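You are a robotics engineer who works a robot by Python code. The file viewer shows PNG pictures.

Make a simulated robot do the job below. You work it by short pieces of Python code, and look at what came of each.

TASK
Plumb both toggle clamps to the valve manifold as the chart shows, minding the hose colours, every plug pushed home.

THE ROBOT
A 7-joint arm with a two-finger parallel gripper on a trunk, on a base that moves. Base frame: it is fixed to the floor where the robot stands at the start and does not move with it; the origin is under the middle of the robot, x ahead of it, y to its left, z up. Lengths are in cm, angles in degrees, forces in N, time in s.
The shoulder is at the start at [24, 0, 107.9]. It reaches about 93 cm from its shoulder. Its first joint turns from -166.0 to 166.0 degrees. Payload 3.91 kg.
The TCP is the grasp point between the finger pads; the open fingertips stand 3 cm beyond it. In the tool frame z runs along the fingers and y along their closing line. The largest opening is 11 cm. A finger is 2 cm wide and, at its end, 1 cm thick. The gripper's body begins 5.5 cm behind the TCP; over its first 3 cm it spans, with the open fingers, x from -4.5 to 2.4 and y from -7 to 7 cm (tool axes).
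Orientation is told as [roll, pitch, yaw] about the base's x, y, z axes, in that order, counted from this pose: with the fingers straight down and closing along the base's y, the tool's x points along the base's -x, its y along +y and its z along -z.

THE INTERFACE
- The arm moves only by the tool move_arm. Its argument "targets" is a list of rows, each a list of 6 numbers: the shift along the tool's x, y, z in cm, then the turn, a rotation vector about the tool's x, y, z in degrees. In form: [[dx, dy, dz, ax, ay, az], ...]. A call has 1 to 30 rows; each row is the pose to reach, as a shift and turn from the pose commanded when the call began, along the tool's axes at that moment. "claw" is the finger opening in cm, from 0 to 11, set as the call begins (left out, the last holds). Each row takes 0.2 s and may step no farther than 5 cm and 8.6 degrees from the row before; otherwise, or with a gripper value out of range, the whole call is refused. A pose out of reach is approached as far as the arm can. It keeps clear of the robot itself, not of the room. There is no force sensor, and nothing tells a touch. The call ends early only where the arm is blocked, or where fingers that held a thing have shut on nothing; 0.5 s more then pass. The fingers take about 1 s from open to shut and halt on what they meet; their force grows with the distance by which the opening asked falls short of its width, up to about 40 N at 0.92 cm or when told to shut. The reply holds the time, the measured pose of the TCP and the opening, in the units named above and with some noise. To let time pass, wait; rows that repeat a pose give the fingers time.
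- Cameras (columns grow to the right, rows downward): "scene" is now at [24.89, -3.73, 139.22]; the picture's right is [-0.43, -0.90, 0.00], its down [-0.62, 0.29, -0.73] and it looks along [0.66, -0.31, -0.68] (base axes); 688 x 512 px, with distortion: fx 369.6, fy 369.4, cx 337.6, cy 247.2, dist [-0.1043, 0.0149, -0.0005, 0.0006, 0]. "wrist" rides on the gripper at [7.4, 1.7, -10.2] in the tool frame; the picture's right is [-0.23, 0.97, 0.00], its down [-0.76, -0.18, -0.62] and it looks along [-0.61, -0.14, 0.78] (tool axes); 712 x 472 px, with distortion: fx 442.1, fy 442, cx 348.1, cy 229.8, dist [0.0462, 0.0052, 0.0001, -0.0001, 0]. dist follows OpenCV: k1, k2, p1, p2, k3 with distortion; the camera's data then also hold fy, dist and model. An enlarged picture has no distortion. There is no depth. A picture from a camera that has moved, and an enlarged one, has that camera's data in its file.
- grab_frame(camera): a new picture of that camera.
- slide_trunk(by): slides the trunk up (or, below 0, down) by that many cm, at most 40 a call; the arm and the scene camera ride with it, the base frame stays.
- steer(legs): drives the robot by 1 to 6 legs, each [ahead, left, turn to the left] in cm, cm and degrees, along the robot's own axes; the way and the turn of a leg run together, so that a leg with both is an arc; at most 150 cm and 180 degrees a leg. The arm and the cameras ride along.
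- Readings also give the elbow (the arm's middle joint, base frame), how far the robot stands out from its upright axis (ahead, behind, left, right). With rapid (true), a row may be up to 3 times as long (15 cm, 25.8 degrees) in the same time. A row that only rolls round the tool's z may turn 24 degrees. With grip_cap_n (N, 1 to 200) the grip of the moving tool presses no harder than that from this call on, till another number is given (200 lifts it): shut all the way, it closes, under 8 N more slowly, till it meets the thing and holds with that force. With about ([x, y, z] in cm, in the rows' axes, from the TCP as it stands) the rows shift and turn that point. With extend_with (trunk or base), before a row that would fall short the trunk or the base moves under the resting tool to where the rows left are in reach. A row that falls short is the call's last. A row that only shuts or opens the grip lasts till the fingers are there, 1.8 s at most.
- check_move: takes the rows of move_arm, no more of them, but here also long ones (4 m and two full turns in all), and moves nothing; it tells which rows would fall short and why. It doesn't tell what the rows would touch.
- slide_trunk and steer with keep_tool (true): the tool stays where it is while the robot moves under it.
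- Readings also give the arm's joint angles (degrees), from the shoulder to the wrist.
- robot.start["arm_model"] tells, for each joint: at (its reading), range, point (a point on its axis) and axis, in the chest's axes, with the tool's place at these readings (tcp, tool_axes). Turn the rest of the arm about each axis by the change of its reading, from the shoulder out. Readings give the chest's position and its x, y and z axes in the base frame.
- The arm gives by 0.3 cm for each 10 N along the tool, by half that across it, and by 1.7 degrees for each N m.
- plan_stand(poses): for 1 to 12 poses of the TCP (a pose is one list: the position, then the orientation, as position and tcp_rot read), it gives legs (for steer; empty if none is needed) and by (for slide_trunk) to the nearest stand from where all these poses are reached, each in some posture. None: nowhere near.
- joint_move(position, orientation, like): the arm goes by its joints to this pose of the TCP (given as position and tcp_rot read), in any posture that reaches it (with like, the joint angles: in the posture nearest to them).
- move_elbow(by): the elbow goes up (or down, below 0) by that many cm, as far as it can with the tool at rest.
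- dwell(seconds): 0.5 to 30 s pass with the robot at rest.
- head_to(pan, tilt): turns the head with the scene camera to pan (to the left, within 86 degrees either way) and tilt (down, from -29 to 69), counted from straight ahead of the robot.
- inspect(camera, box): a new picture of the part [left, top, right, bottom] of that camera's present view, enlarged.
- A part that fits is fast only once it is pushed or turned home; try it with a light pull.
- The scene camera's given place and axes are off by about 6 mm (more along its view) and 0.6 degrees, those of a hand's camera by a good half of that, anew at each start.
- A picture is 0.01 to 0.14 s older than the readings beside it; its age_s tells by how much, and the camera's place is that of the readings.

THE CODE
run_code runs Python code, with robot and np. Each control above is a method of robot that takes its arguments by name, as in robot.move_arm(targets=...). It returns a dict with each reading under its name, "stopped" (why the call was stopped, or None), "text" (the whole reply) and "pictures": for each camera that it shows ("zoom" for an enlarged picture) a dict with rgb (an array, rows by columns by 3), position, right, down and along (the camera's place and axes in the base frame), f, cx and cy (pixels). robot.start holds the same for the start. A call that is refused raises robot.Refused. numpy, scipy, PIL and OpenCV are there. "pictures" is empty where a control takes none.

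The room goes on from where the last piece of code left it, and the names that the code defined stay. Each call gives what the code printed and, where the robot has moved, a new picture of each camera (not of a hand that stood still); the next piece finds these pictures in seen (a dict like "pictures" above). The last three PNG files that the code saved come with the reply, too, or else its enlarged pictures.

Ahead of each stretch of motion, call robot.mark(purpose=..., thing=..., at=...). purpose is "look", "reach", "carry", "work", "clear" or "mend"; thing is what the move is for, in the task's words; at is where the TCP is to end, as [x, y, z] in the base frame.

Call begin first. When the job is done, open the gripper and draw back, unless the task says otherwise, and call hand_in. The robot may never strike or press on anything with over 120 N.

Request:
begin()

```text
The code runs in /workdir/runs/start0.
clock: 0.0
position: [36.86, -31.02, 115.91]
tcp_rot: [0.0, 0.0, 0.0]
gripper_width: 11.01
joint angles: [1.1, 112.2, 55.3, 116.2, 53.1, 107.8, 49.8]
elbow: [56.48, -3.6, 123.45]
trunk travel left (down, up): [-59.4, 8.8]
robot x, y, heading: [0.05, 0.05, -0.2]
stands out: [64.2, 34.0, 34.0, 38.0]
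chest position: [14.03, 0.09, 107.82]
chest axes: [[1.0, 0.0, 0.0], [0.0, 1.0, 0.0], [0.0, 0.0, 1.0]]
head pan, tilt: [-25.3, 42.9]
at 0 s; pictures: scene, wrist
```

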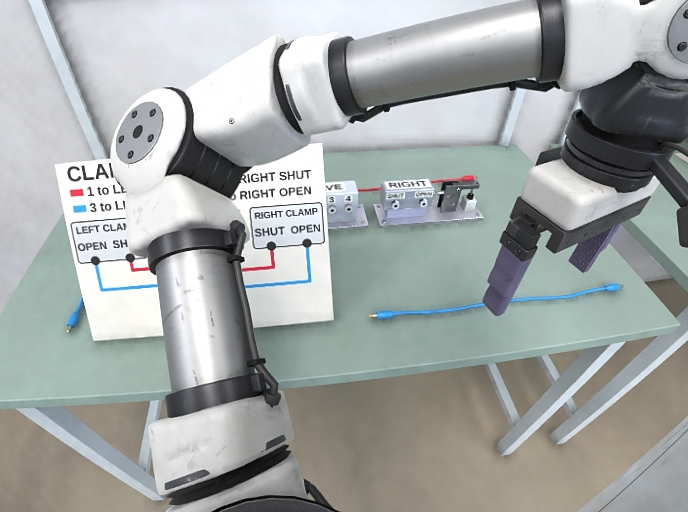

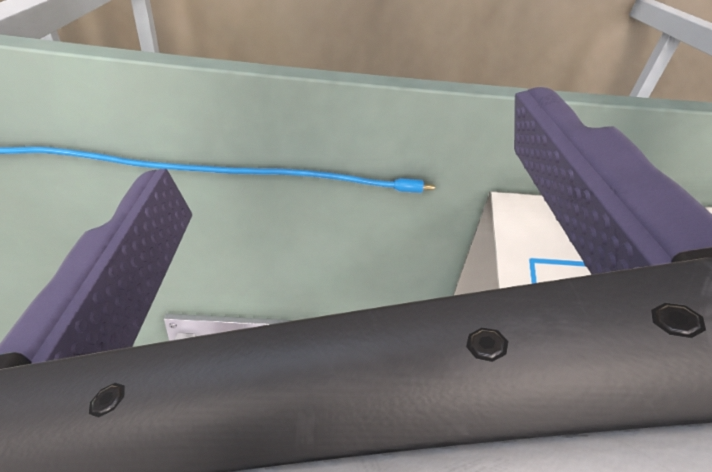

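```python
print(robot.start.keys())
for k,v in robot.start.items():
    if k!='pictures': print(k, v)
for c,p in robot.start['pictures'].items():
    print(c, {k:(v if k!='rgb' else v.shape) for k,v in p.items()})
print([m for m in dir(robot) if not m.startswith('_')])
r=robot.inspect(camera='scene', box=[310,150,510,250])
r=robot.inspect(camera='scene', box=[40,130,340,350])
```

```text
dict_keys(['stopped', 'text', 'clock', 'position', 'tcp_rot', 'gripper_width', 'joint angles', 'elbow', 'trunk travel left (down, up)', 'robot x, y, heading', 'stands out', 'chest position', 'chest axes', 'head pan, tilt', 'pictures', 'arm_model'])
stopped None
text clock: 0.0
position: [36.86, -31.02, 115.91]
tcp_rot: [0.0, 0.0, 0.0]
gripper_width: 11.01
joint angles: [1.1, 112.2, 55.3, 116.2, 53.1, 107.8, 49.8]
elbow: [56.48, -3.6, 123.45]
trunk travel left (down, up): [-59.4, 8.8]
robot x, y, heading: [0.05, 0.05, -0.2]
stands out: [64.2, 34.0, 34.0, 38.0]
chest position: [14.03, 0.09, 107.82]
chest axes: [[1.0, 0.0, 0.0], [0.0, 1.0, 0.0], [0.0, 0.0, 1.0]]
head pan, tilt: [-25.3, 42.9]
clock 0.0
position [36.86, -31.02, 115.91]
tcp_rot [0.0, 0.0, 0.0]
gripper_width 11.01
joint angles [1.1, 112.2, 55.3, 116.2, 53.1, 107.8, 49.8]
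elbow [56.48, -3.6, 123.45]
trunk travel left (down, up) [-59.4, 8.8]
robot x, y, heading [0.05, 0.05, -0.2]
stands out [64.2, 34.0, 34.0, 38.0]
chest position [14.03, 0.09, 107.82]
chest axes [[1.0, 0.0, 0.0], [0.0, 1.0, 0.0], [0.0, 0.0, 1.0]]
head pan, tilt [-25.3, 42.9]
arm_model {'at': [1.09, 112.17, 55.32, 116.2, 53.11, 107.8, 49.75], 'range': [[-164.0, 164.0], [-66.0, 124.0], [-147.0, 147.0], [2.0, 147.0], [-164.0, 164.0], [-115.0, 115.0], [-172.0, 172.0]], 'point': [[10.0, 0.0, 10.0], [10.0, 0.0, 0.0], [20.0, -0.19, 4.08], [42.52, -3.52, 15.44], [38.0, -13.22, 20.99], [22.93, -31.0, 28.48], [22.93, -31.0, 21.48]], 'axis': [[0.0, 0.0, -1.0], [-0.0191, -0.9998, 0.0], [0.9259, -0.0177, 0.3774], [0.2994, -0.5748, -0.7615], [-0.6155, -0.7262, 0.3062], [0.7628, -0.6466, -0.0002], [-0.0005, -0.0002, -1.0]], 'slides': [False, False, False, False, False, False, False], 'tcp': [22.92, -31.0, 7.98], 'tool_axes': [[-1.0, 0.0007, 0.0005], [0.0007, 1.0, -0.0002], [-0.0005, -0.0002, -1.0]]}
scene {'position': array([ 24.89,  -3.73, 139.22]), 'right': array([-0.4272, -0.9042,  0.    ]), 'down': array([-0.6155,  0.2908, -0.7325]), 'along': array([ 0.6623, -0.3129, -0.6808]), 'f': 369.6, 'cx': 337.6, 'cy': 247.2, 'fy': 369.4, 'dist': array([-0.1043,  0.0149, -0.0005,  0.0006,  0.    ]), 'model': 'radial', 'age_s': 0.022, 'rgb': (512, 688, 3)}
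wrist {'position': array([ 29.55, -29.2 , 126.07]), 'right': array([ 2.275e-01,  9.738e-01, -8.000e-04]), 'down': array([ 0.7618, -0.1775,  0.6231]), 'along': array([ 0.6067, -0.1423, -0.7822]), 'f': 442.1, 'cx': 348.1, 'cy': 229.8, 'fy': 442.0, 'dist': array([ 0.0462,  0.0052,  0.0001, -0.0001,  0.    ]), 'model': 'radial', 'age_s': 0.032, 'rgb': (472, 712, 3)}
['Refused', 'start']
at 0 s; pictures: 002_zoom.png, 003_zoom.png
```

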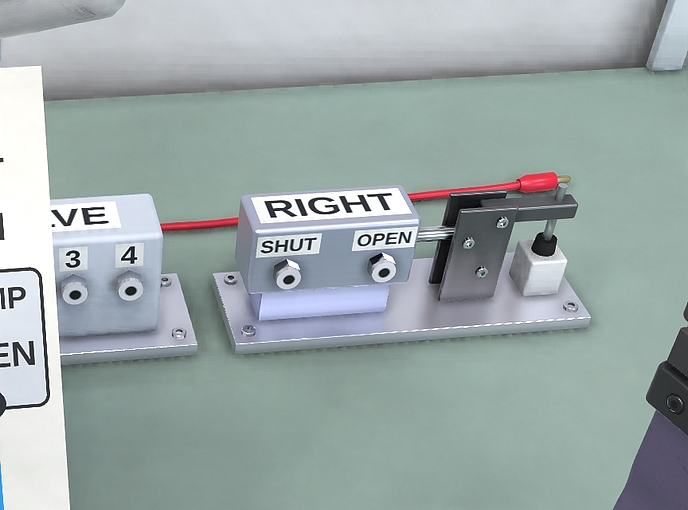

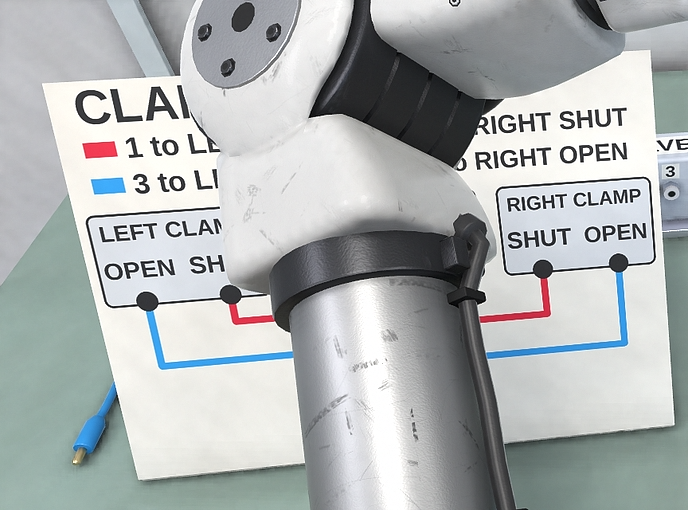

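```python
import cv2, numpy as np
from PIL import Image
from scipy.spatial.transform import Rotation as Rot
np.set_printoptions(precision=2, suppress=True, linewidth=150)
def Kd(p):
    K=np.array([[p['f'],0,p['cx']],[0,p.get('fy',p['f']),p['cy']],[0,0,1.]])
    d=np.array(p['dist'],float) if p.get('dist') is not None else np.zeros(5)
    return K,d
def camR(p): return np.array([p['right'],p['down'],p['along']],float).T
def ray(p,uv):
    K,d=Kd(p)
    n=cv2.undistortPointsIter(np.array([[uv]],float),K,d,None,None,(3,100,1e-9))[0,0]
    v=camR(p)@np.array([n[0],n[1],1.]); return np.array(p['position'],float), v/np.linalg.norm(v)
def proj(p,X):
    K,d=Kd(p); X=np.atleast_2d(np.array(X,float))
    Xc=(X-np.array(p['position']))@camR(p)
    uv=cv2.projectPoints(Xc,np.zeros(3),np.zeros(3),K,d)[0][:,0]
    return uv if len(uv)>1 else uv[0]
def onz(p,uv,z):
    o,v=ray(p,uv); return o+v*(z-o[2])/v[2]
def tri(*obs):
    A=np.zeros((3,3));b=np.zeros(3);rs=[]
    for p,uv in obs:
        o,v=ray(p,uv);M=np.eye(3)-np.outer(v,v);A+=M;b+=M@o;rs.append((o,M))
    X=np.linalg.solve(A,b)
    return X,np.array([np.linalg.norm(M@(X-o)) for o,M in rs])
S0=robot.start['pictures']['scene'];W0=robot.start['pictures']['wrist']
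print(tri((S0,(370,316)),(W0,(435,187))))
print(tri((S0,(333,320)),(W0,(491,192))))
print(tri((S0,(484,219)),(W0,(164,319))))
z1=robot.inspect(camera='scene', box=[350,280,450,355])['pictures']['zoom']
z2=robot.inspect(camera='wrist', box=[370,150,490,230])['pictures']['zoom']
print({k:(v if k!='rgb' else v.shape) for k,v in z1.items()})
print({k:(v if k!='rgb' else v.shape) for k,v in z2.items()})
```

```text
(array([ 58.2 , -26.01,  84.99]), array([0.4, 0.4]))
(array([ 60.81, -19.88,  84.21]), array([0.37, 0.37]))
(array([ 74.76, -68.57,  81.38]), array([0., 0.]))
{'position': array([ 24.89,  -3.73, 139.22]), 'right': array([-0.43, -0.9 ,  0.  ]), 'down': array([-0.62,  0.29, -0.73]), 'along': array([ 0.66, -0.31, -0.68]), 'f': 2444.1, 'cx': -75.7, 'cy': -217.3, 'age_s': 0.022, 'rgb': (510, 688, 3)}
{'position': array([ 29.55, -29.2 , 126.07]), 'right': array([ 0.23,  0.97, -0.  ]), 'down': array([ 0.76, -0.18,  0.62]), 'along': array([ 0.61, -0.14, -0.78]), 'f': 2626.9, 'cx': -128.6, 'cy': 473.6, 'age_s': 0.032, 'rgb': (475, 712, 3)}
at 0 s; pictures: 004_zoom.png, 005_zoom.png
```

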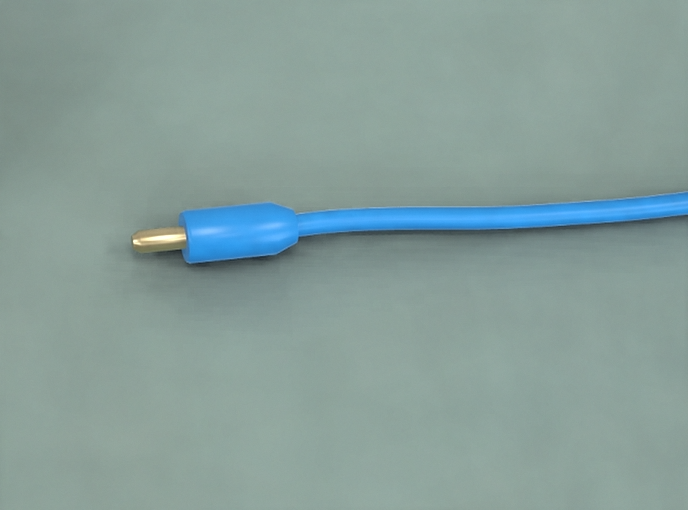

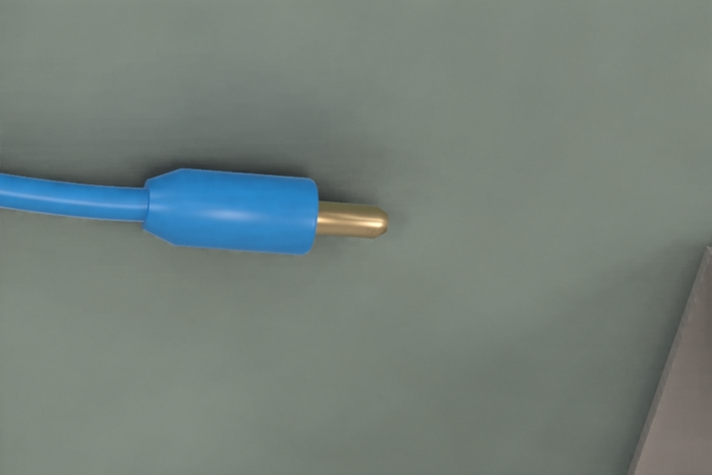

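```python
print(tri((z1,(131,241)),(z2,(389,222))))
for n,uv in dict(chartBL=(94,340),chartBR=(333,320),edgeL=(0,402),edgeM=(330,373),edgeR=(679,325),farR=(560,145),farM=(330,153),leftedge=(0,305),leftedge2=(58,208),plugL=(68,332),plug1=(370,316),plug2=(622,287),RplateFL=(380,224),RplateFR=(484,219),RplateBL=(374,205),VplateFR=(368,226),redplug=(478,177)).items():
    print(n,onz(S0,uv,84))
print(robot.check_move(targets=[[0,0,0,0,0,0]])['text'])
r=robot.inspect(camera='scene', box=[440,100,688,340])
r=robot.inspect(camera='scene', box=[0,200,200,420])
```

```text
(array([ 58.52, -25.95,  84.61]), array([0.4, 0.4]))
chartBL [75.12 21.19 84.  ]
chartBR [ 61.39 -20.05  84.  ]
edgeL [68.52 36.83 84.  ]
edgeM [ 52.04 -15.19  84.  ]
edgeR [ 30.25 -79.43  84.  ]
farR [  92.21 -117.67   84.  ]
farM [117.8  -45.06  84.  ]
leftedge [92.35 40.71 84.  ]
leftedge2 [124.35  31.84  84.  ]
plugL [79.05 26.02 84.  ]
plug1 [ 59.29 -26.56  84.  ]
plug2 [ 42.23 -77.48  84.  ]
RplateFL [ 81.61 -41.58  84.  ]
RplateFR [ 72.5  -65.63  84.  ]
RplateBL [ 88.77 -44.01  84.  ]
VplateFR [ 82.16 -38.66  84.  ]
redplug [ 88.   -77.38  84.  ]
every row is in reach
at 0 s; pictures: scene, wrist, 007_zoom.png, 008_zoom.png
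```

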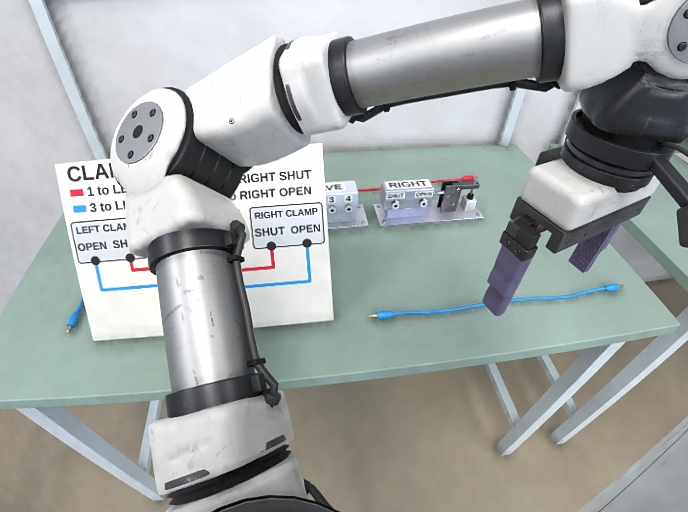

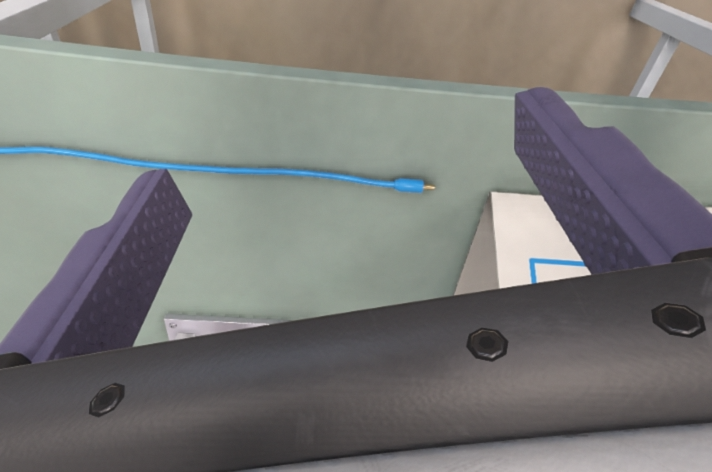

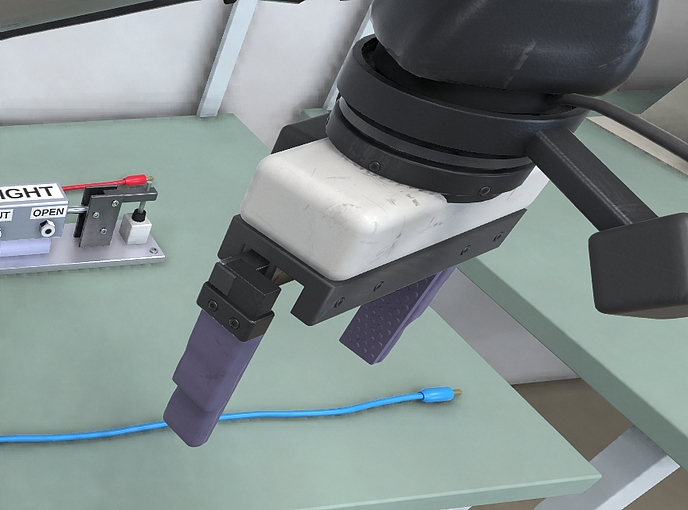

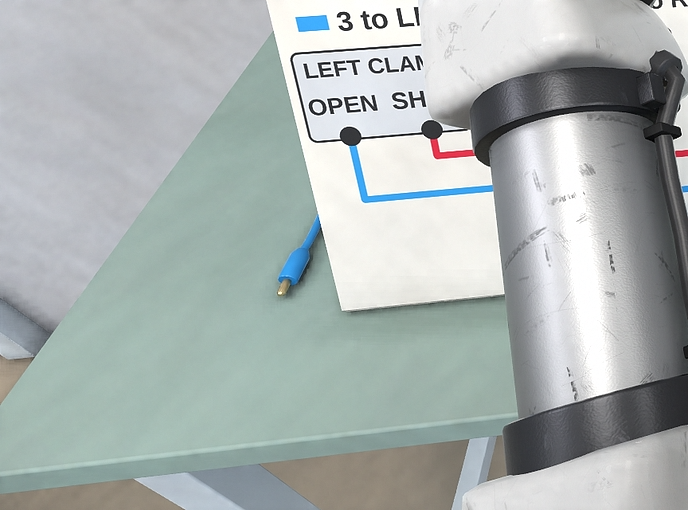

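```python
TH=np.radians(-18.3)
def setT(th):
    global TH,U,V,RT
    TH=th;U=np.array([np.cos(TH),np.sin(TH),0]);V=np.array([-np.sin(TH),np.cos(TH),0]);RT=np.array([U,V,[0,0,1]]).T
setT(TH)
def toT(X): return np.array(X)@RT
def frT(X): return RT@np.array(X,float)
def onplane(p,uv,n,d):
    o,v=ray(p,uv); return o+v*(d-o@n)/(v@n)
BL=toT(onz(S0,(94,340),84));BR=toT(onz(S0,(333,320),84));print(BL,BR)
print(toT(onplane(S0,(55,163),V,BL[1])),toT(onplane(S0,(323,143),V,BR[1])))
print(toT(onz(W0,(491,192),84)),toT(onz(W0,(454,295),84)))
print('edge',toT(onz(W0,(0,45),84)),toT(onz(W0,(711,112),84)))
print(toT(onz(W0,(164,319),84.8)), toT(onz(S0,(484,217),84.8)))
for uv in [(500,455),(555,442),(160,498),(515,425)]: print('leg',toT(onz(S0,uv,0)))
AM=robot.start['arm_model']
def fk(q):
    # chest frame; returns tcp, R, joint points
    R=np.eye(3);t=np.zeros(3);pts=[];axs=[]
    for i in range(7):
        p=R@np.array(AM['point'][i])+t;a=R@np.array(AM['axis'][i]);a/=np.linalg.norm(a)
        pts.append(p);axs.append(a)
        Ri=Rot.from_rotvec(a*np.radians(q[i]-AM['at'][i])).as_matrix()
        R=Ri@R;t=Ri@(t-p)+p
    return R@np.array(AM['tcp'])+t,R@np.array(AM['tool_axes']).T,np.array(pts),np.array(axs)
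for q in ([0,0,0,0,0,0,0],[0,90,0,0,0,0,0],[0,90,0,90,0,0,0]):
    t,R,pts,axs=fk(q);print(q,t);print(R);print(np.hstack([pts,axs]))
```

```text
[64.67 43.7  84.  ] [64.58  0.24 84.  ]
[ 80.17  43.7  111.23] [ 75.77   0.24 113.16]
[63.69  0.17 84.  ] [80.69  0.04 84.  ]
edge [ 52.49 -48.15  84.  ] [52.77 18.46 84.  ]
[ 88.28 -39.86  84.8 ] [ 89.25 -39.24  84.8 ]
leg [ 58.24 -58.15   0.  ]
leg [ 58.91 -80.59   0.  ]
leg [58.31 60.06  0.  ]
leg [ 67.6  -68.26   0.  ]
[0, 0, 0, 0, 0, 0, 0] [ 10.     0.   -92.51]
[[-1.  0.  0.]
 [ 0.  1.  0.]
 [-0.  0. -1.]]
[[ 10.     0.    10.     0.     0.    -1.  ]
 [ 10.     0.     0.    -0.    -1.     0.  ]
 [ 10.     0.   -10.8    0.    -0.    -1.  ]
 [ 13.53  -0.01 -36.    -0.    -1.     0.  ]
 [  9.99  -0.   -47.52   0.     0.    -1.  ]
 [ 10.    -0.   -72.01  -0.    -1.    -0.  ]
 [ 10.    -0.   -79.01   0.     0.    -1.  ]]
[0, 90, 0, 0, 0, 0, 0] [102.51  -0.01   0.  ]
[[ 0.  0.  1.]
 [ 0.  1. -0.]
 [-1.  0.  0.]]
[[10.    0.   10.    0.    0.   -1.  ]
 [10.    0.    0.   -0.   -1.    0.  ]
 [20.8   0.    0.    1.   -0.    0.  ]
 [46.   -0.01  3.53 -0.   -1.    0.  ]
 [57.52 -0.01 -0.01  1.   -0.    0.  ]
 [82.01 -0.01  0.   -0.   -1.   -0.  ]
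 [89.01 -0.01  0.    1.   -0.    0.  ]]
[0, 90, 0, 90, 0, 0, 0] [49.52 -0.   60.03]
[[ 1. -0. -0.]
 [ 0.  1.  0.]
 [ 0. -0.  1.]]
[[10.    0.   10.    0.    0.   -1.  ]
 [10.    0.    0.   -0.   -1.    0.  ]
 [20.8   0.    0.    1.   -0.    0.  ]
 [46.   -0.01  3.53 -0.   -1.    0.  ]
 [49.53 -0.   15.05 -0.    0.    1.  ]
 [49.52 -0.   39.53 -0.   -1.    0.  ]
 [49.52 -0.   46.53 -0.    0.    1.  ]]
at 0 s; pictures: none, as the robot has not moved
```

```python
for uv in [(596,510),(687,418),(687,450),(630,510)]: print('floor',toT(onz(S0,uv,0)),onz(S0,uv,0))
for uv in [(687,288),(640,235)]: print('t2',toT(onz(S0,uv,84)))
r=robot.inspect(camera='scene', box=[440,320,688,512])
r=robot.inspect(camera='wrist', box=[420,150,712,330])
```

```text
floor [ 35.07 -83.7    0.  ] [  7.02 -90.48   0.  ]
floor [  56.48 -140.53    0.  ] [   9.5  -151.15    0.  ]
floor [  45.6  -131.04    0.  ] [   2.15 -138.73    0.  ]
floor [ 32.53 -95.6    0.  ] [   0.86 -100.98    0.  ]
t2 [ 61.84 -75.7   84.  ]
t2 [ 79.06 -77.12  84.  ]
at 0 s; pictures: 010_zoom.png, 011_zoom.png
```

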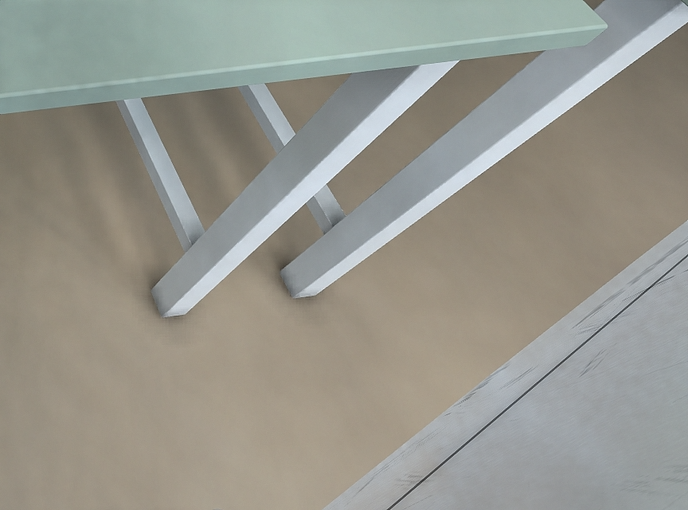

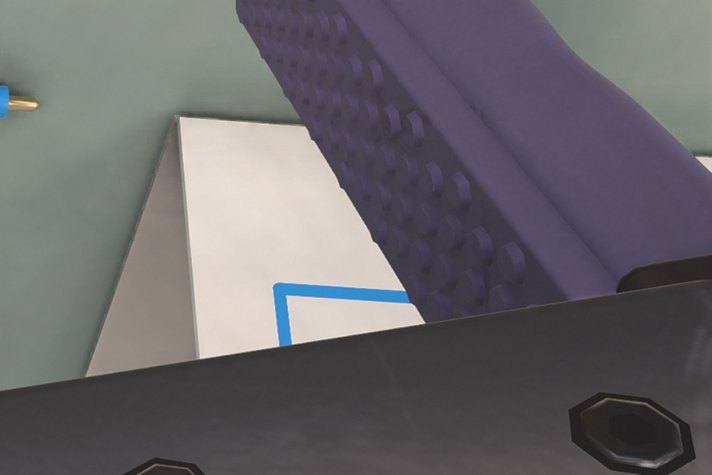

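```python
robot.mark(purpose='look',thing='floor beside the bench',at=[36.86,-31.02,115.91])
r=robot.head_to(pan=-72,tilt=55)
print(r['text']); print(r['pictures'].keys())
```

```text
clock: 1.5
position: [36.86, -31.02, 115.91]
tcp_rot: [0.0, 0.0, 0.0]
gripper_width: 11.01
joint angles: [1.1, 112.2, 55.3, 116.2, 53.1, 107.8, 49.8]
elbow: [56.48, -3.6, 123.45]
trunk travel left (down, up): [-59.4, 8.8]
robot x, y, heading: [0.05, 0.05, -0.2]
stands out: [64.2, 34.0, 34.0, 38.0]
chest position: [14.03, 0.09, 107.82]
chest axes: [[1.0, 0.0, 0.0], [0.0, 1.0, 0.0], [0.0, 0.0, 1.0]]
head pan, tilt: [-71.9, 54.9]
dict_keys([])
at 2 s; pictures: scene, wrist
```

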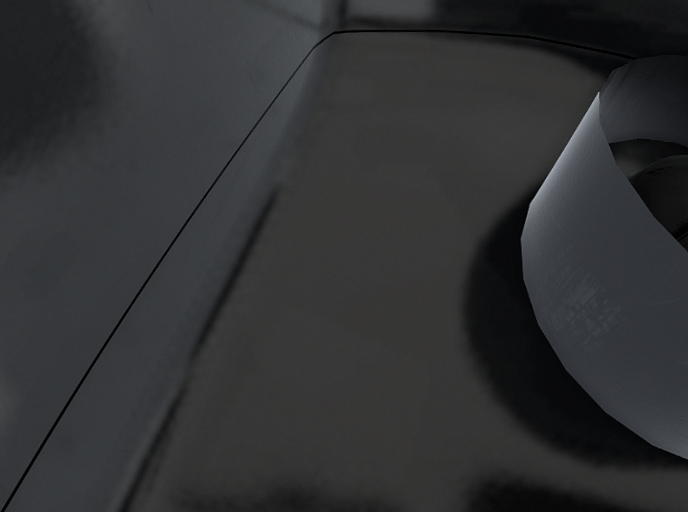

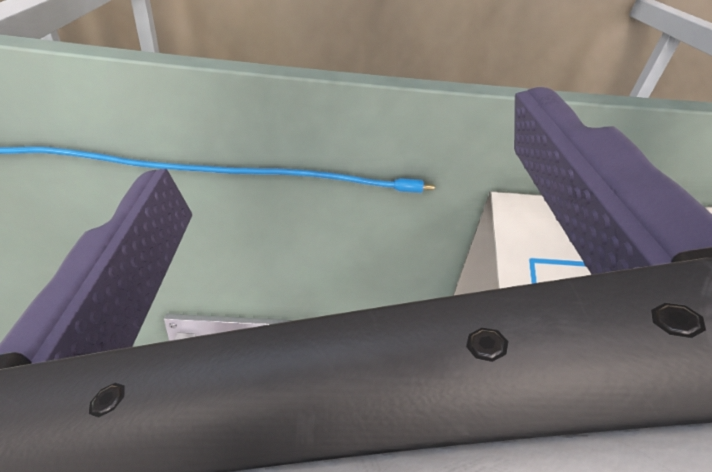

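```python
def info(p): print({k:(v if k!='rgb' else v.shape) for k,v in p.items()})
info(seen['scene'])
im=seen['scene']['rgb'].astype(float)
Image.fromarray(np.clip(255*(im/255)**0.5,0,255).astype(np.uint8)).save('a.png')
```

```text
{'position': array([ 19.34,  -7.18, 137.5 ]), 'right': array([-0.95, -0.31,  0.  ]), 'down': array([-0.25,  0.78, -0.57]), 'along': array([ 0.18, -0.55, -0.82]), 'f': 369.6, 'cx': 337.6, 'cy': 247.2, 'fy': 369.4, 'dist': array([-0.1 ,  0.01, -0.  ,  0.  ,  0.  ]), 'model': 'radial', 'age_s': 0.027, 'rgb': (512, 688, 3)}
at 2 s; pictures: a.png
```

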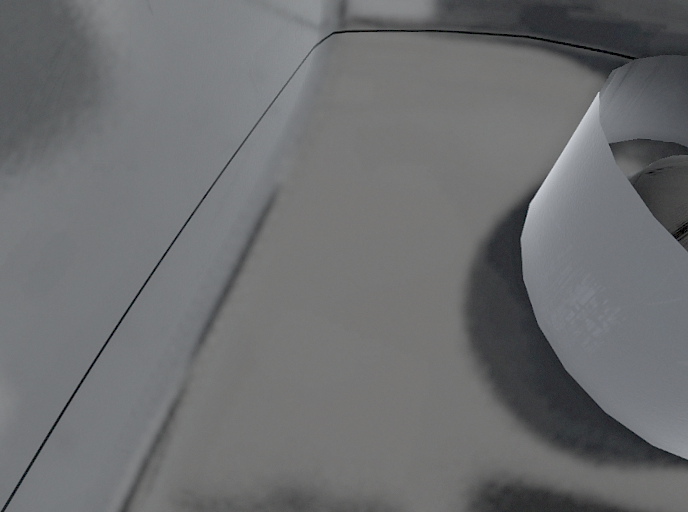

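```python
def leg_to(cur,tgt):
    x,y,h=cur;X,Y,H=tgt;th=np.radians(H-h);a=np.radians(h)+th/2
    d=np.array([X-x,Y-y]);c,s=np.cos(a),np.sin(a)
    l=np.array([c*d[0]+s*d[1],-s*d[0]+c*d[1]])/np.sinc(th/2/np.pi)
    return [float(l[0]),float(l[1]),float(H-h)]
b=frT((15,-28,0))
robot.mark(purpose='reach',thing='hoses on the bench',at=[float(x) for x in frT((51.9,-59,124.5))])
robot.head_to(pan=22,tilt=45)
r=robot.slide_trunk(by=8.6)
r=robot.steer(legs=[leg_to(r['robot x, y, heading'],(b[0],b[1],-18.3))])
print(r['text'])
```

```text
clock: 8.5
position: [31.01, -72.01, 124.63]
tcp_rot: [-0.1, 0.0, -18.3]
gripper_width: 11.01
joint angles: [1.1, 112.3, 55.3, 116.1, 53.0, 107.8, 49.8]
elbow: [58.41, -51.85, 132.11]
trunk travel left (down, up): [-68.0, 0.3]
robot x, y, heading: [5.67, -31.41, -18.0]
stands out: [64.2, 34.0, 34.0, 38.0]
chest position: [18.86, -35.38, 116.53]
chest axes: [[0.9498, -0.3128, -0.0002], [0.3128, 0.9498, 0.0001], [0.0001, -0.0002, 1.0]]
head pan, tilt: [21.9, 44.9]
at 8 s; pictures: scene, wrist
```

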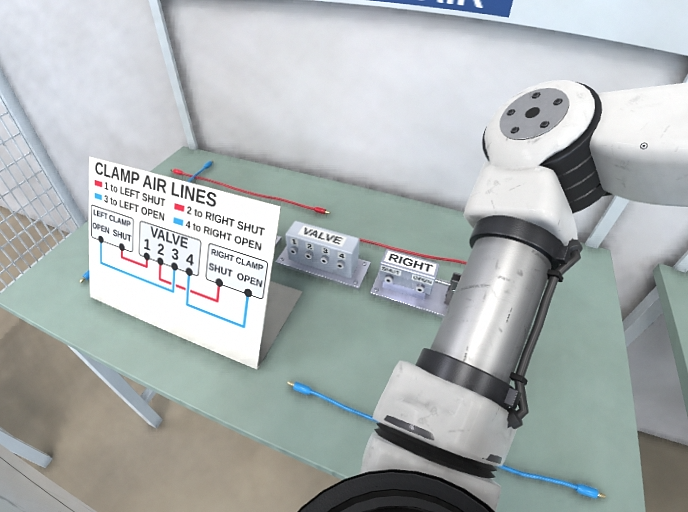

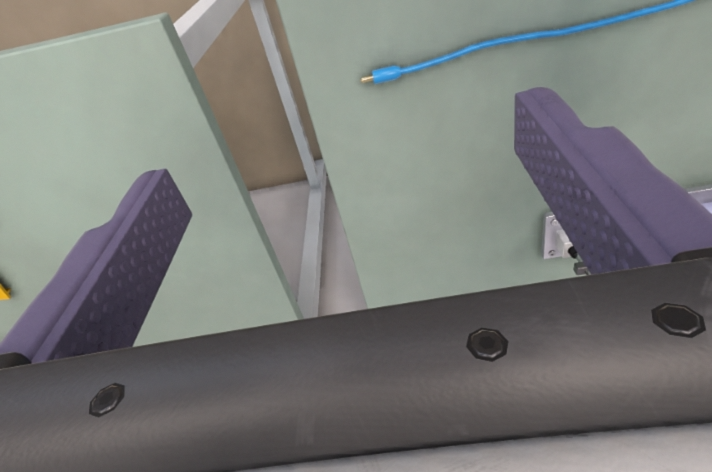

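```python
S1=seen['scene'];W1=seen['wrist'];info(S1)
def zoom(cam,box): return robot.inspect(camera=cam, box=[int(round(b)) for b in box])['pictures']['zoom']
za=zoom('scene',[70,140,330,380])
zb=zoom('scene',[265,205,385,295])
zc=zoom('scene',[155,130,345,250])
```

```text
{'position': array([ 30.32, -35.82, 147.46]), 'right': array([ 0.06, -1.  , -0.  ]), 'down': array([-0.7 , -0.04, -0.71]), 'along': array([ 0.71,  0.05, -0.71]), 'f': 369.6, 'cx': 337.6, 'cy': 247.2, 'fy': 369.4, 'dist': array([-0.1 ,  0.01, -0.  ,  0.  ,  0.  ]), 'model': 'radial', 'age_s': 0.044, 'rgb': (512, 688, 3)}
at 8 s; pictures: 018_zoom.png, 019_zoom.png, 020_zoom.png
```

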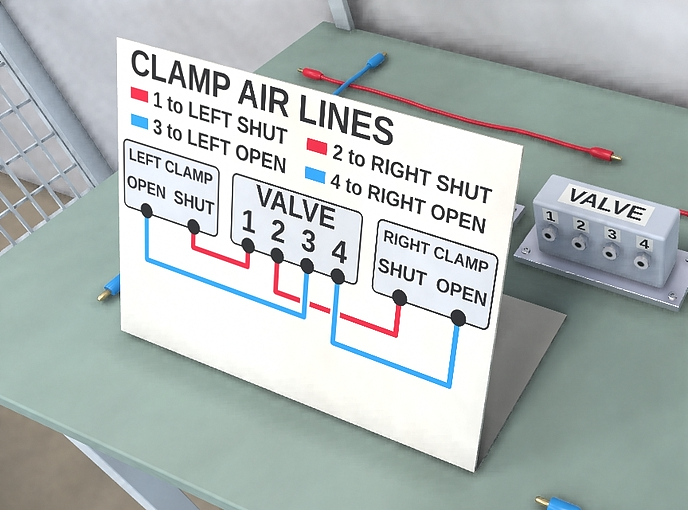

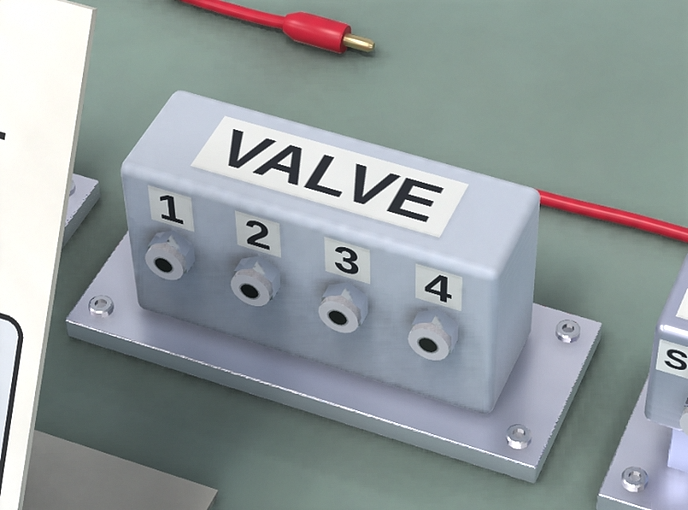

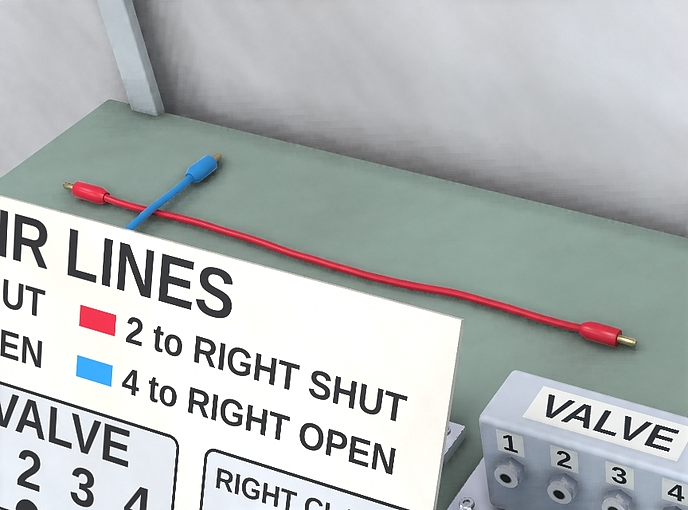

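```python
zd=zoom('scene',[360,235,480,325])
ze=zoom('scene',[260,340,380,430])
zf=zoom('scene',[520,425,636,511])
```

```text
at 8 s; pictures: 021_zoom.png, 022_zoom.png, 023_zoom.png
```

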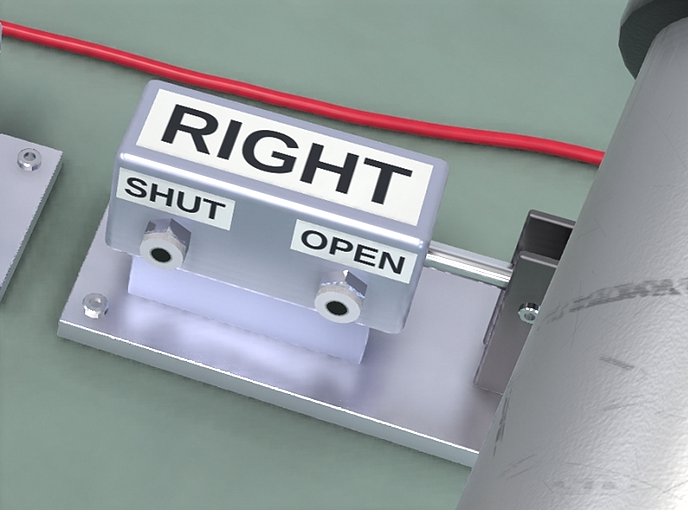

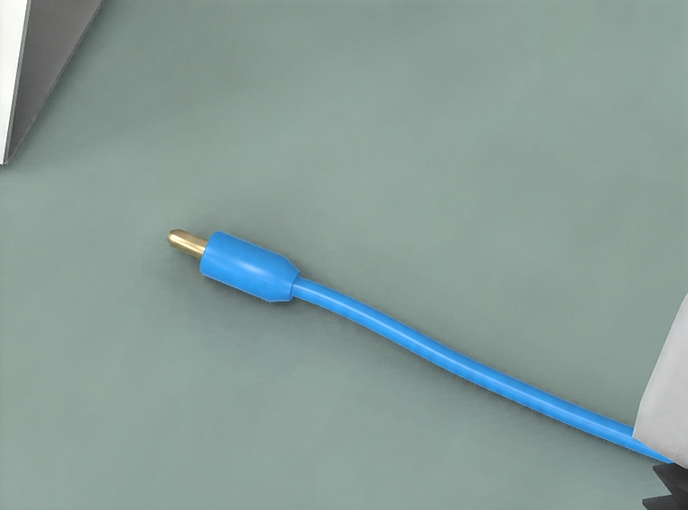

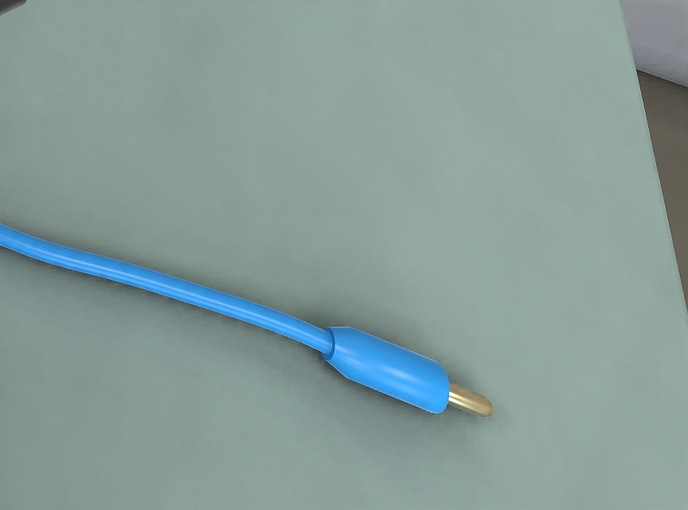

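```python
print(Image.open('002_zoom.png').info)
def tt(n,*o):
    X,e=tri(*o);print(n,toT(X),e);return toT(X)
tt('tipA',(z1,(131,241)),(z2,(389,222)),(ze,(168,236)))
tt('tipB',(zf,(493,409)),(W1,(360,81)),(S0,(623,286)))
tt('chartTR',(S0,(323,143)),(S1,(279,206)))
tt('chartTL',(S0,(55,163)),(S1,(89,157)))
tt('chartBR',(S0,(333,320)),(S1,(257,368)),(W0,(491,192)))
tt('chartBL',(S0,(94,340)),(S1,(90,296)))
tt('p4',(S0,(348,208.5)),(zb,(427,345)))
tt('p3',(S0,(332,209.5)),(zb,(338,317)))
tt('RS',(S0,(395.5,205.5)),(zd,(160,255)))
tt('RO',(S0,(423.5,204)),(zd,(337,308)))
for n,p,uv,z in [('chartfoot',zb,(217,490),84),('red2 R tip',zc,(636,343),84.7),('red2 R back',zc,(581,329),84.7),('red2 L tip',zc,(63,186),84.7),('blue2 far tip',zc,(221,156),84.7),('blue2 far back',zc,(191,178),84.7),('cross',zc,(153,210),84.7),('blue2 near',za,(98,298),84.7),('farcorner',zc,(110,99),84),('post',zc,(158,115),84),('faredge',zc,(687,238),84),('VFL',zb,(67,322),84.8),('VFR',zb,(534,467),84.8),('VBR',zb,(602,323),84.8),('RFL',zd,(58,322),84.8),('RF',zd,(478,452),84.8),('LBR',zb,(99,181),84.8),('red1 a',zb,(540,198),84.3),('red1 b',zd,(603,158),84.3),('red1 tip',S0,(478,177),84.7),('edge',S1,(0,300),84),('edge',S1,(340,476),84)]:
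    print(n,toT(onz(p,uv,z)))
```

```text
Traceback (most recent call last):
  File "code11", line 2, in <module>
    print(Image.open('002_zoom.png').info)
          ~~~~~~~~~~^^^^^^^^^^^^^^^^
FileNotFoundError: [Errno 2] No such file or directory: '002_zoom.png'
at 8 s; pictures: none, as the robot has not moved
```

```python
def tt(n,*o):
    X,e=tri(*o);print(n,toT(X),e);return toT(X)
tt('tipA',(z1,(131,241)),(z2,(389,222)),(ze,(168,236)))
tt('tipB',(zf,(493,409)),(W1,(360,81)),(S0,(623,286)))
tt('chartTR',(S0,(323,143)),(S1,(279,206)))
tt('chartTL',(S0,(55,163)),(S1,(89,157)))
tt('chartBR',(S0,(333,320)),(S1,(257,368)),(W0,(491,192)))
tt('chartBL',(S0,(94,340)),(S1,(90,296)))
tt('p4',(S0,(348,208.5)),(zb,(427,345)))
tt('p3',(S0,(332,209.5)),(zb,(338,317)))
tt('RS',(S0,(395.5,205.5)),(zd,(160,255)))
tt('RO',(S0,(423.5,204)),(zd,(337,308)))
for n,p,uv,z in [('chartfoot',zb,(217,490),84),('red2 R tip',zc,(636,343),84.7),('red2 R back',zc,(581,329),84.7),('red2 L tip',zc,(63,186),84.7),('blue2 far tip',zc,(221,156),84.7),('blue2 far back',zc,(191,178),84.7),('cross',zc,(153,210),84.7),('blue2 near',za,(98,298),84.7),('farcorner',zc,(110,99),84),('post',zc,(158,115),84),('faredge',zc,(687,238),84),('VFL',zb,(67,322),84.8),('VFR',zb,(534,467),84.8),('VBR',zb,(602,323),84.8),('RFL',zd,(58,322),84.8),('RF',zd,(478,452),84.8),('LBR',zb,(99,181),84.8),('red1 a',zb,(540,198),84.3),('red1 b',zd,(603,158),84.3),('red1 tip',S0,(478,177),84.7),('edge',S1,(0,300),84),('edge',S1,(340,476),84)]:
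    print(n,toT(onz(p,uv,z)))
```

```text
tipA [63.03 -6.1  85.62] [0.36 0.62 0.41]
tipB [ 63.36 -59.46  84.78] [0.37 0.79 0.58]
chartTR [ 77.41   0.15 112.4 ] [0.08 0.08]
chartTL [ 77.2   41.58 112.71] [0.02 0.02]
chartBR [63.5   0.34 85.04] [0.27 0.52 0.64]
chartBL [62.5  41.56 87.15] [0.11 0.11]
p4 [87.45 -5.75 91.39] [0.19 0.19]
p3 [87.34 -2.28 91.56] [0.16 0.16]
RS [ 87.36 -16.13  91.39] [0.15 0.15]
RO [ 87.53 -22.51  91.16] [0.12 0.12]
chartfoot [83.44  1.29 84.  ]
red2 R tip [109.49   5.66  84.7 ]
red2 R back [109.46  10.23  84.7 ]
red2 L tip [110.51  60.62  84.7 ]
blue2 far tip [119.79  50.68  84.7 ]
blue2 far back [115.77  50.98  84.7 ]
cross [110.41  50.94  84.7 ]
blue2 near [65.64 50.21 84.7 ]
farcorner [125.25  67.67  84.  ]
post [124.51  61.45  84.  ]
faredge [124.62   7.36  84.  ]
VFL [88.45 10.48 84.8 ]
VFR [88.46 -9.86 84.8 ]
VBR [96.6  -9.91 84.8 ]
RFL [ 88.04 -12.55  84.8 ]
RF [ 88.09 -28.64  84.8 ]
LBR [96.42 13.25 84.8 ]
red1 a [103.14  -4.92  84.3 ]
red1 b [105.15 -30.85  84.3 ]
red1 tip [106.8 -45.2  84.7]
edge [53.65 65.4  84.  ]
edge [ 52.87 -19.68  84.  ]
at 8 s; pictures: none, as the robot has not moved
```

```python
from scipy.optimize import least_squares
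from scipy.spatial.transform import Slerp
R0=np.diag([-1.,1,-1])
def Rof(rpy): return Rot.from_euler('xyz',rpy,degrees=True).as_matrix()@R0
def rpy(R): return Rot.from_matrix(R@R0).as_euler('xyz',degrees=True)
def Rtool(head,tilt=0,roll=0):
    # table-frame heading of plug; wrist leans toward the heading by tilt; roll about plug axis (wrist leans right for +)
    return RT@Rot.from_euler('z',head,degrees=True).as_matrix()@Rot.from_euler('x',roll,degrees=True).as_matrix()@Rot.from_euler('y',tilt,degrees=True).as_matrix()@R0
last=r
def chest(r): return np.array(r['chest position']),np.array(r['chest axes']).T
LO=np.array(AM['range'])[:,0];HI=np.array(AM['range'])[:,1]
def ik(P,R,q0,ch,up=0.0,w=0.002):
    c,C=ch
    def f(q):
        t,Rr,pts,_=fk(q)
        return np.r_[C@t+c-P,30*Rot.from_matrix(C@Rr@R.T).as_rotvec(),w*(q-q0),up*(25-pts[3][2])]
    s=least_squares(f,np.clip(q0,LO+.01,HI-.01),bounds=(LO,HI))
    t,Rr,pts,_=fk(s.x)
    return s.x,np.linalg.norm(s.fun[:6]),toT(pts@C.T+c)
def rows_from(poses,P0,Rc):
    return [[float(x) for x in np.r_[Rc.T@(P-P0),Rot.from_matrix(Rc.T@R).as_rotvec(degrees=True)]] for P,R in poses]
Pc=np.array(last['position']);Rc=Rof(last['tcp_rot'])
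print(toT(Pc),toT(chest(last)[0]))
q=np.array(last['joint angles'])
way=[((52,-59,124),0,0),((63,-57,100),-100,10),((63,-57,88),-100,10),((70,-48,105),-60,10),((85,-22.5,93.7),0,10),((75,-18,105),45,10),((63,-10,88),90,10),((75,-10,100),45,10),((85,-5.7,93.7),0,10)]
for a,b in zip(way[:-1],way[1:]):
    for s in np.linspace(0,1,7)[1:]:
        P=frT(np.array(a[0])*(1-s)+np.array(b[0])*s);R=Rtool(a[1]*(1-s)+b[1]*s,a[2]*(1-s)+b[2]*s)
        q,e,pts=ik(P,R,q,chest(last))
    print(b,q,round(e,2),pts[3],pts[5])
c=robot.check_move(targets=rows_from([(frT(w[0]),Rtool(w[1],w[2])) for w in way],Pc,Rc));print({k:v for k,v in c.items() if k!='pictures'})
for pT in [(109,8,88),(119,8,88),(128,8,88),(135,8,88)]:
    c=robot.plan_stand(poses=[[float(x) for x in np.r_[frT(pT),rpy(Rtool(0,0))]]]);print(pT,{k:v for k,v in c.items() if k!='pictures'})
```

```text
[ 52.05 -58.63 124.63] [ 29.02 -27.67 116.53]
((63, -57, 100), -100, 10) [ -5.47  81.04  79.06 123.15  88.57 113.57 162.45] 0.0 [ 74.84 -27.66 111.57] [ 62.37 -60.51 120.19]
((63, -57, 88), -100, 10) [ -8.19  73.4   94.34 121.83 104.   104.82 166.12] 0.0 [ 73.58 -26.18 105.98] [ 62.38 -60.51 108.19]
((70, -48, 105), -60, 10) [-23.03  84.68  72.91 121.76  78.64 115.   138.97] 0.0 [ 73.39 -16.65 114.21] [ 71.78 -51.09 125.19]
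((85, -22.5, 93.7), 0, 10) [-57.27  75.11  82.04 104.01  95.43 108.1  133.76] 0.0 [ 60.79  -0.14 107.75] [ 88.56 -22.51 113.89]
((75, -18, 105), 45, 10) [-73.9   78.5   68.95 121.57  78.2  113.33  84.98] 0.0 [ 51.99   5.58 110.59] [ 77.52 -15.49 125.19]
((63, -10, 88), 90, 10) [-114.36   62.32   95.62  136.75  103.8   102.5    67.28] 0.0 [29.09  2.67 99.5 ] [ 63.    -6.44 108.19]
((75, -10, 100), 45, 10) [-83.58  76.54  75.64 117.02  85.55 110.86 100.78] 0.0 [ 46.3    6.96 109.  ] [ 77.52  -7.49 120.19]
((85, -5.7, 93.7), 0, 10) [-70.51  79.01  83.48  94.02  96.67 106.38 157.04] 0.0 [ 54.09   4.58 110.06] [ 88.56  -5.71 113.89]
{'stopped': None, 'text': 'every row is in reach', 'every row is in reach': ''}
(109, 8, 88) {'stopped': None, 'text': 'legs: [[22.5, 7.5, 0.0]]\nby: 0.0', 'legs': [[22.5, 7.5, 0.0]], 'by': 0.0}
(119, 8, 88) {'stopped': None, 'text': 'legs: [[22.5, 30.0, 0.0]]\nby: 0.0', 'legs': [[22.5, 30.0, 0.0]], 'by': 0.0}
(128, 8, 88) {'stopped': None, 'text': 'legs: [[22.5, 30.0, 0.0]]\nby: 0.0', 'legs': [[22.5, 30.0, 0.0]], 'by': 0.0}
(135, 8, 88) {'stopped': None, 'text': 'legs: None\nby: None', 'legs': None, 'by': None}
at 8 s; pictures: scene, wrist
```

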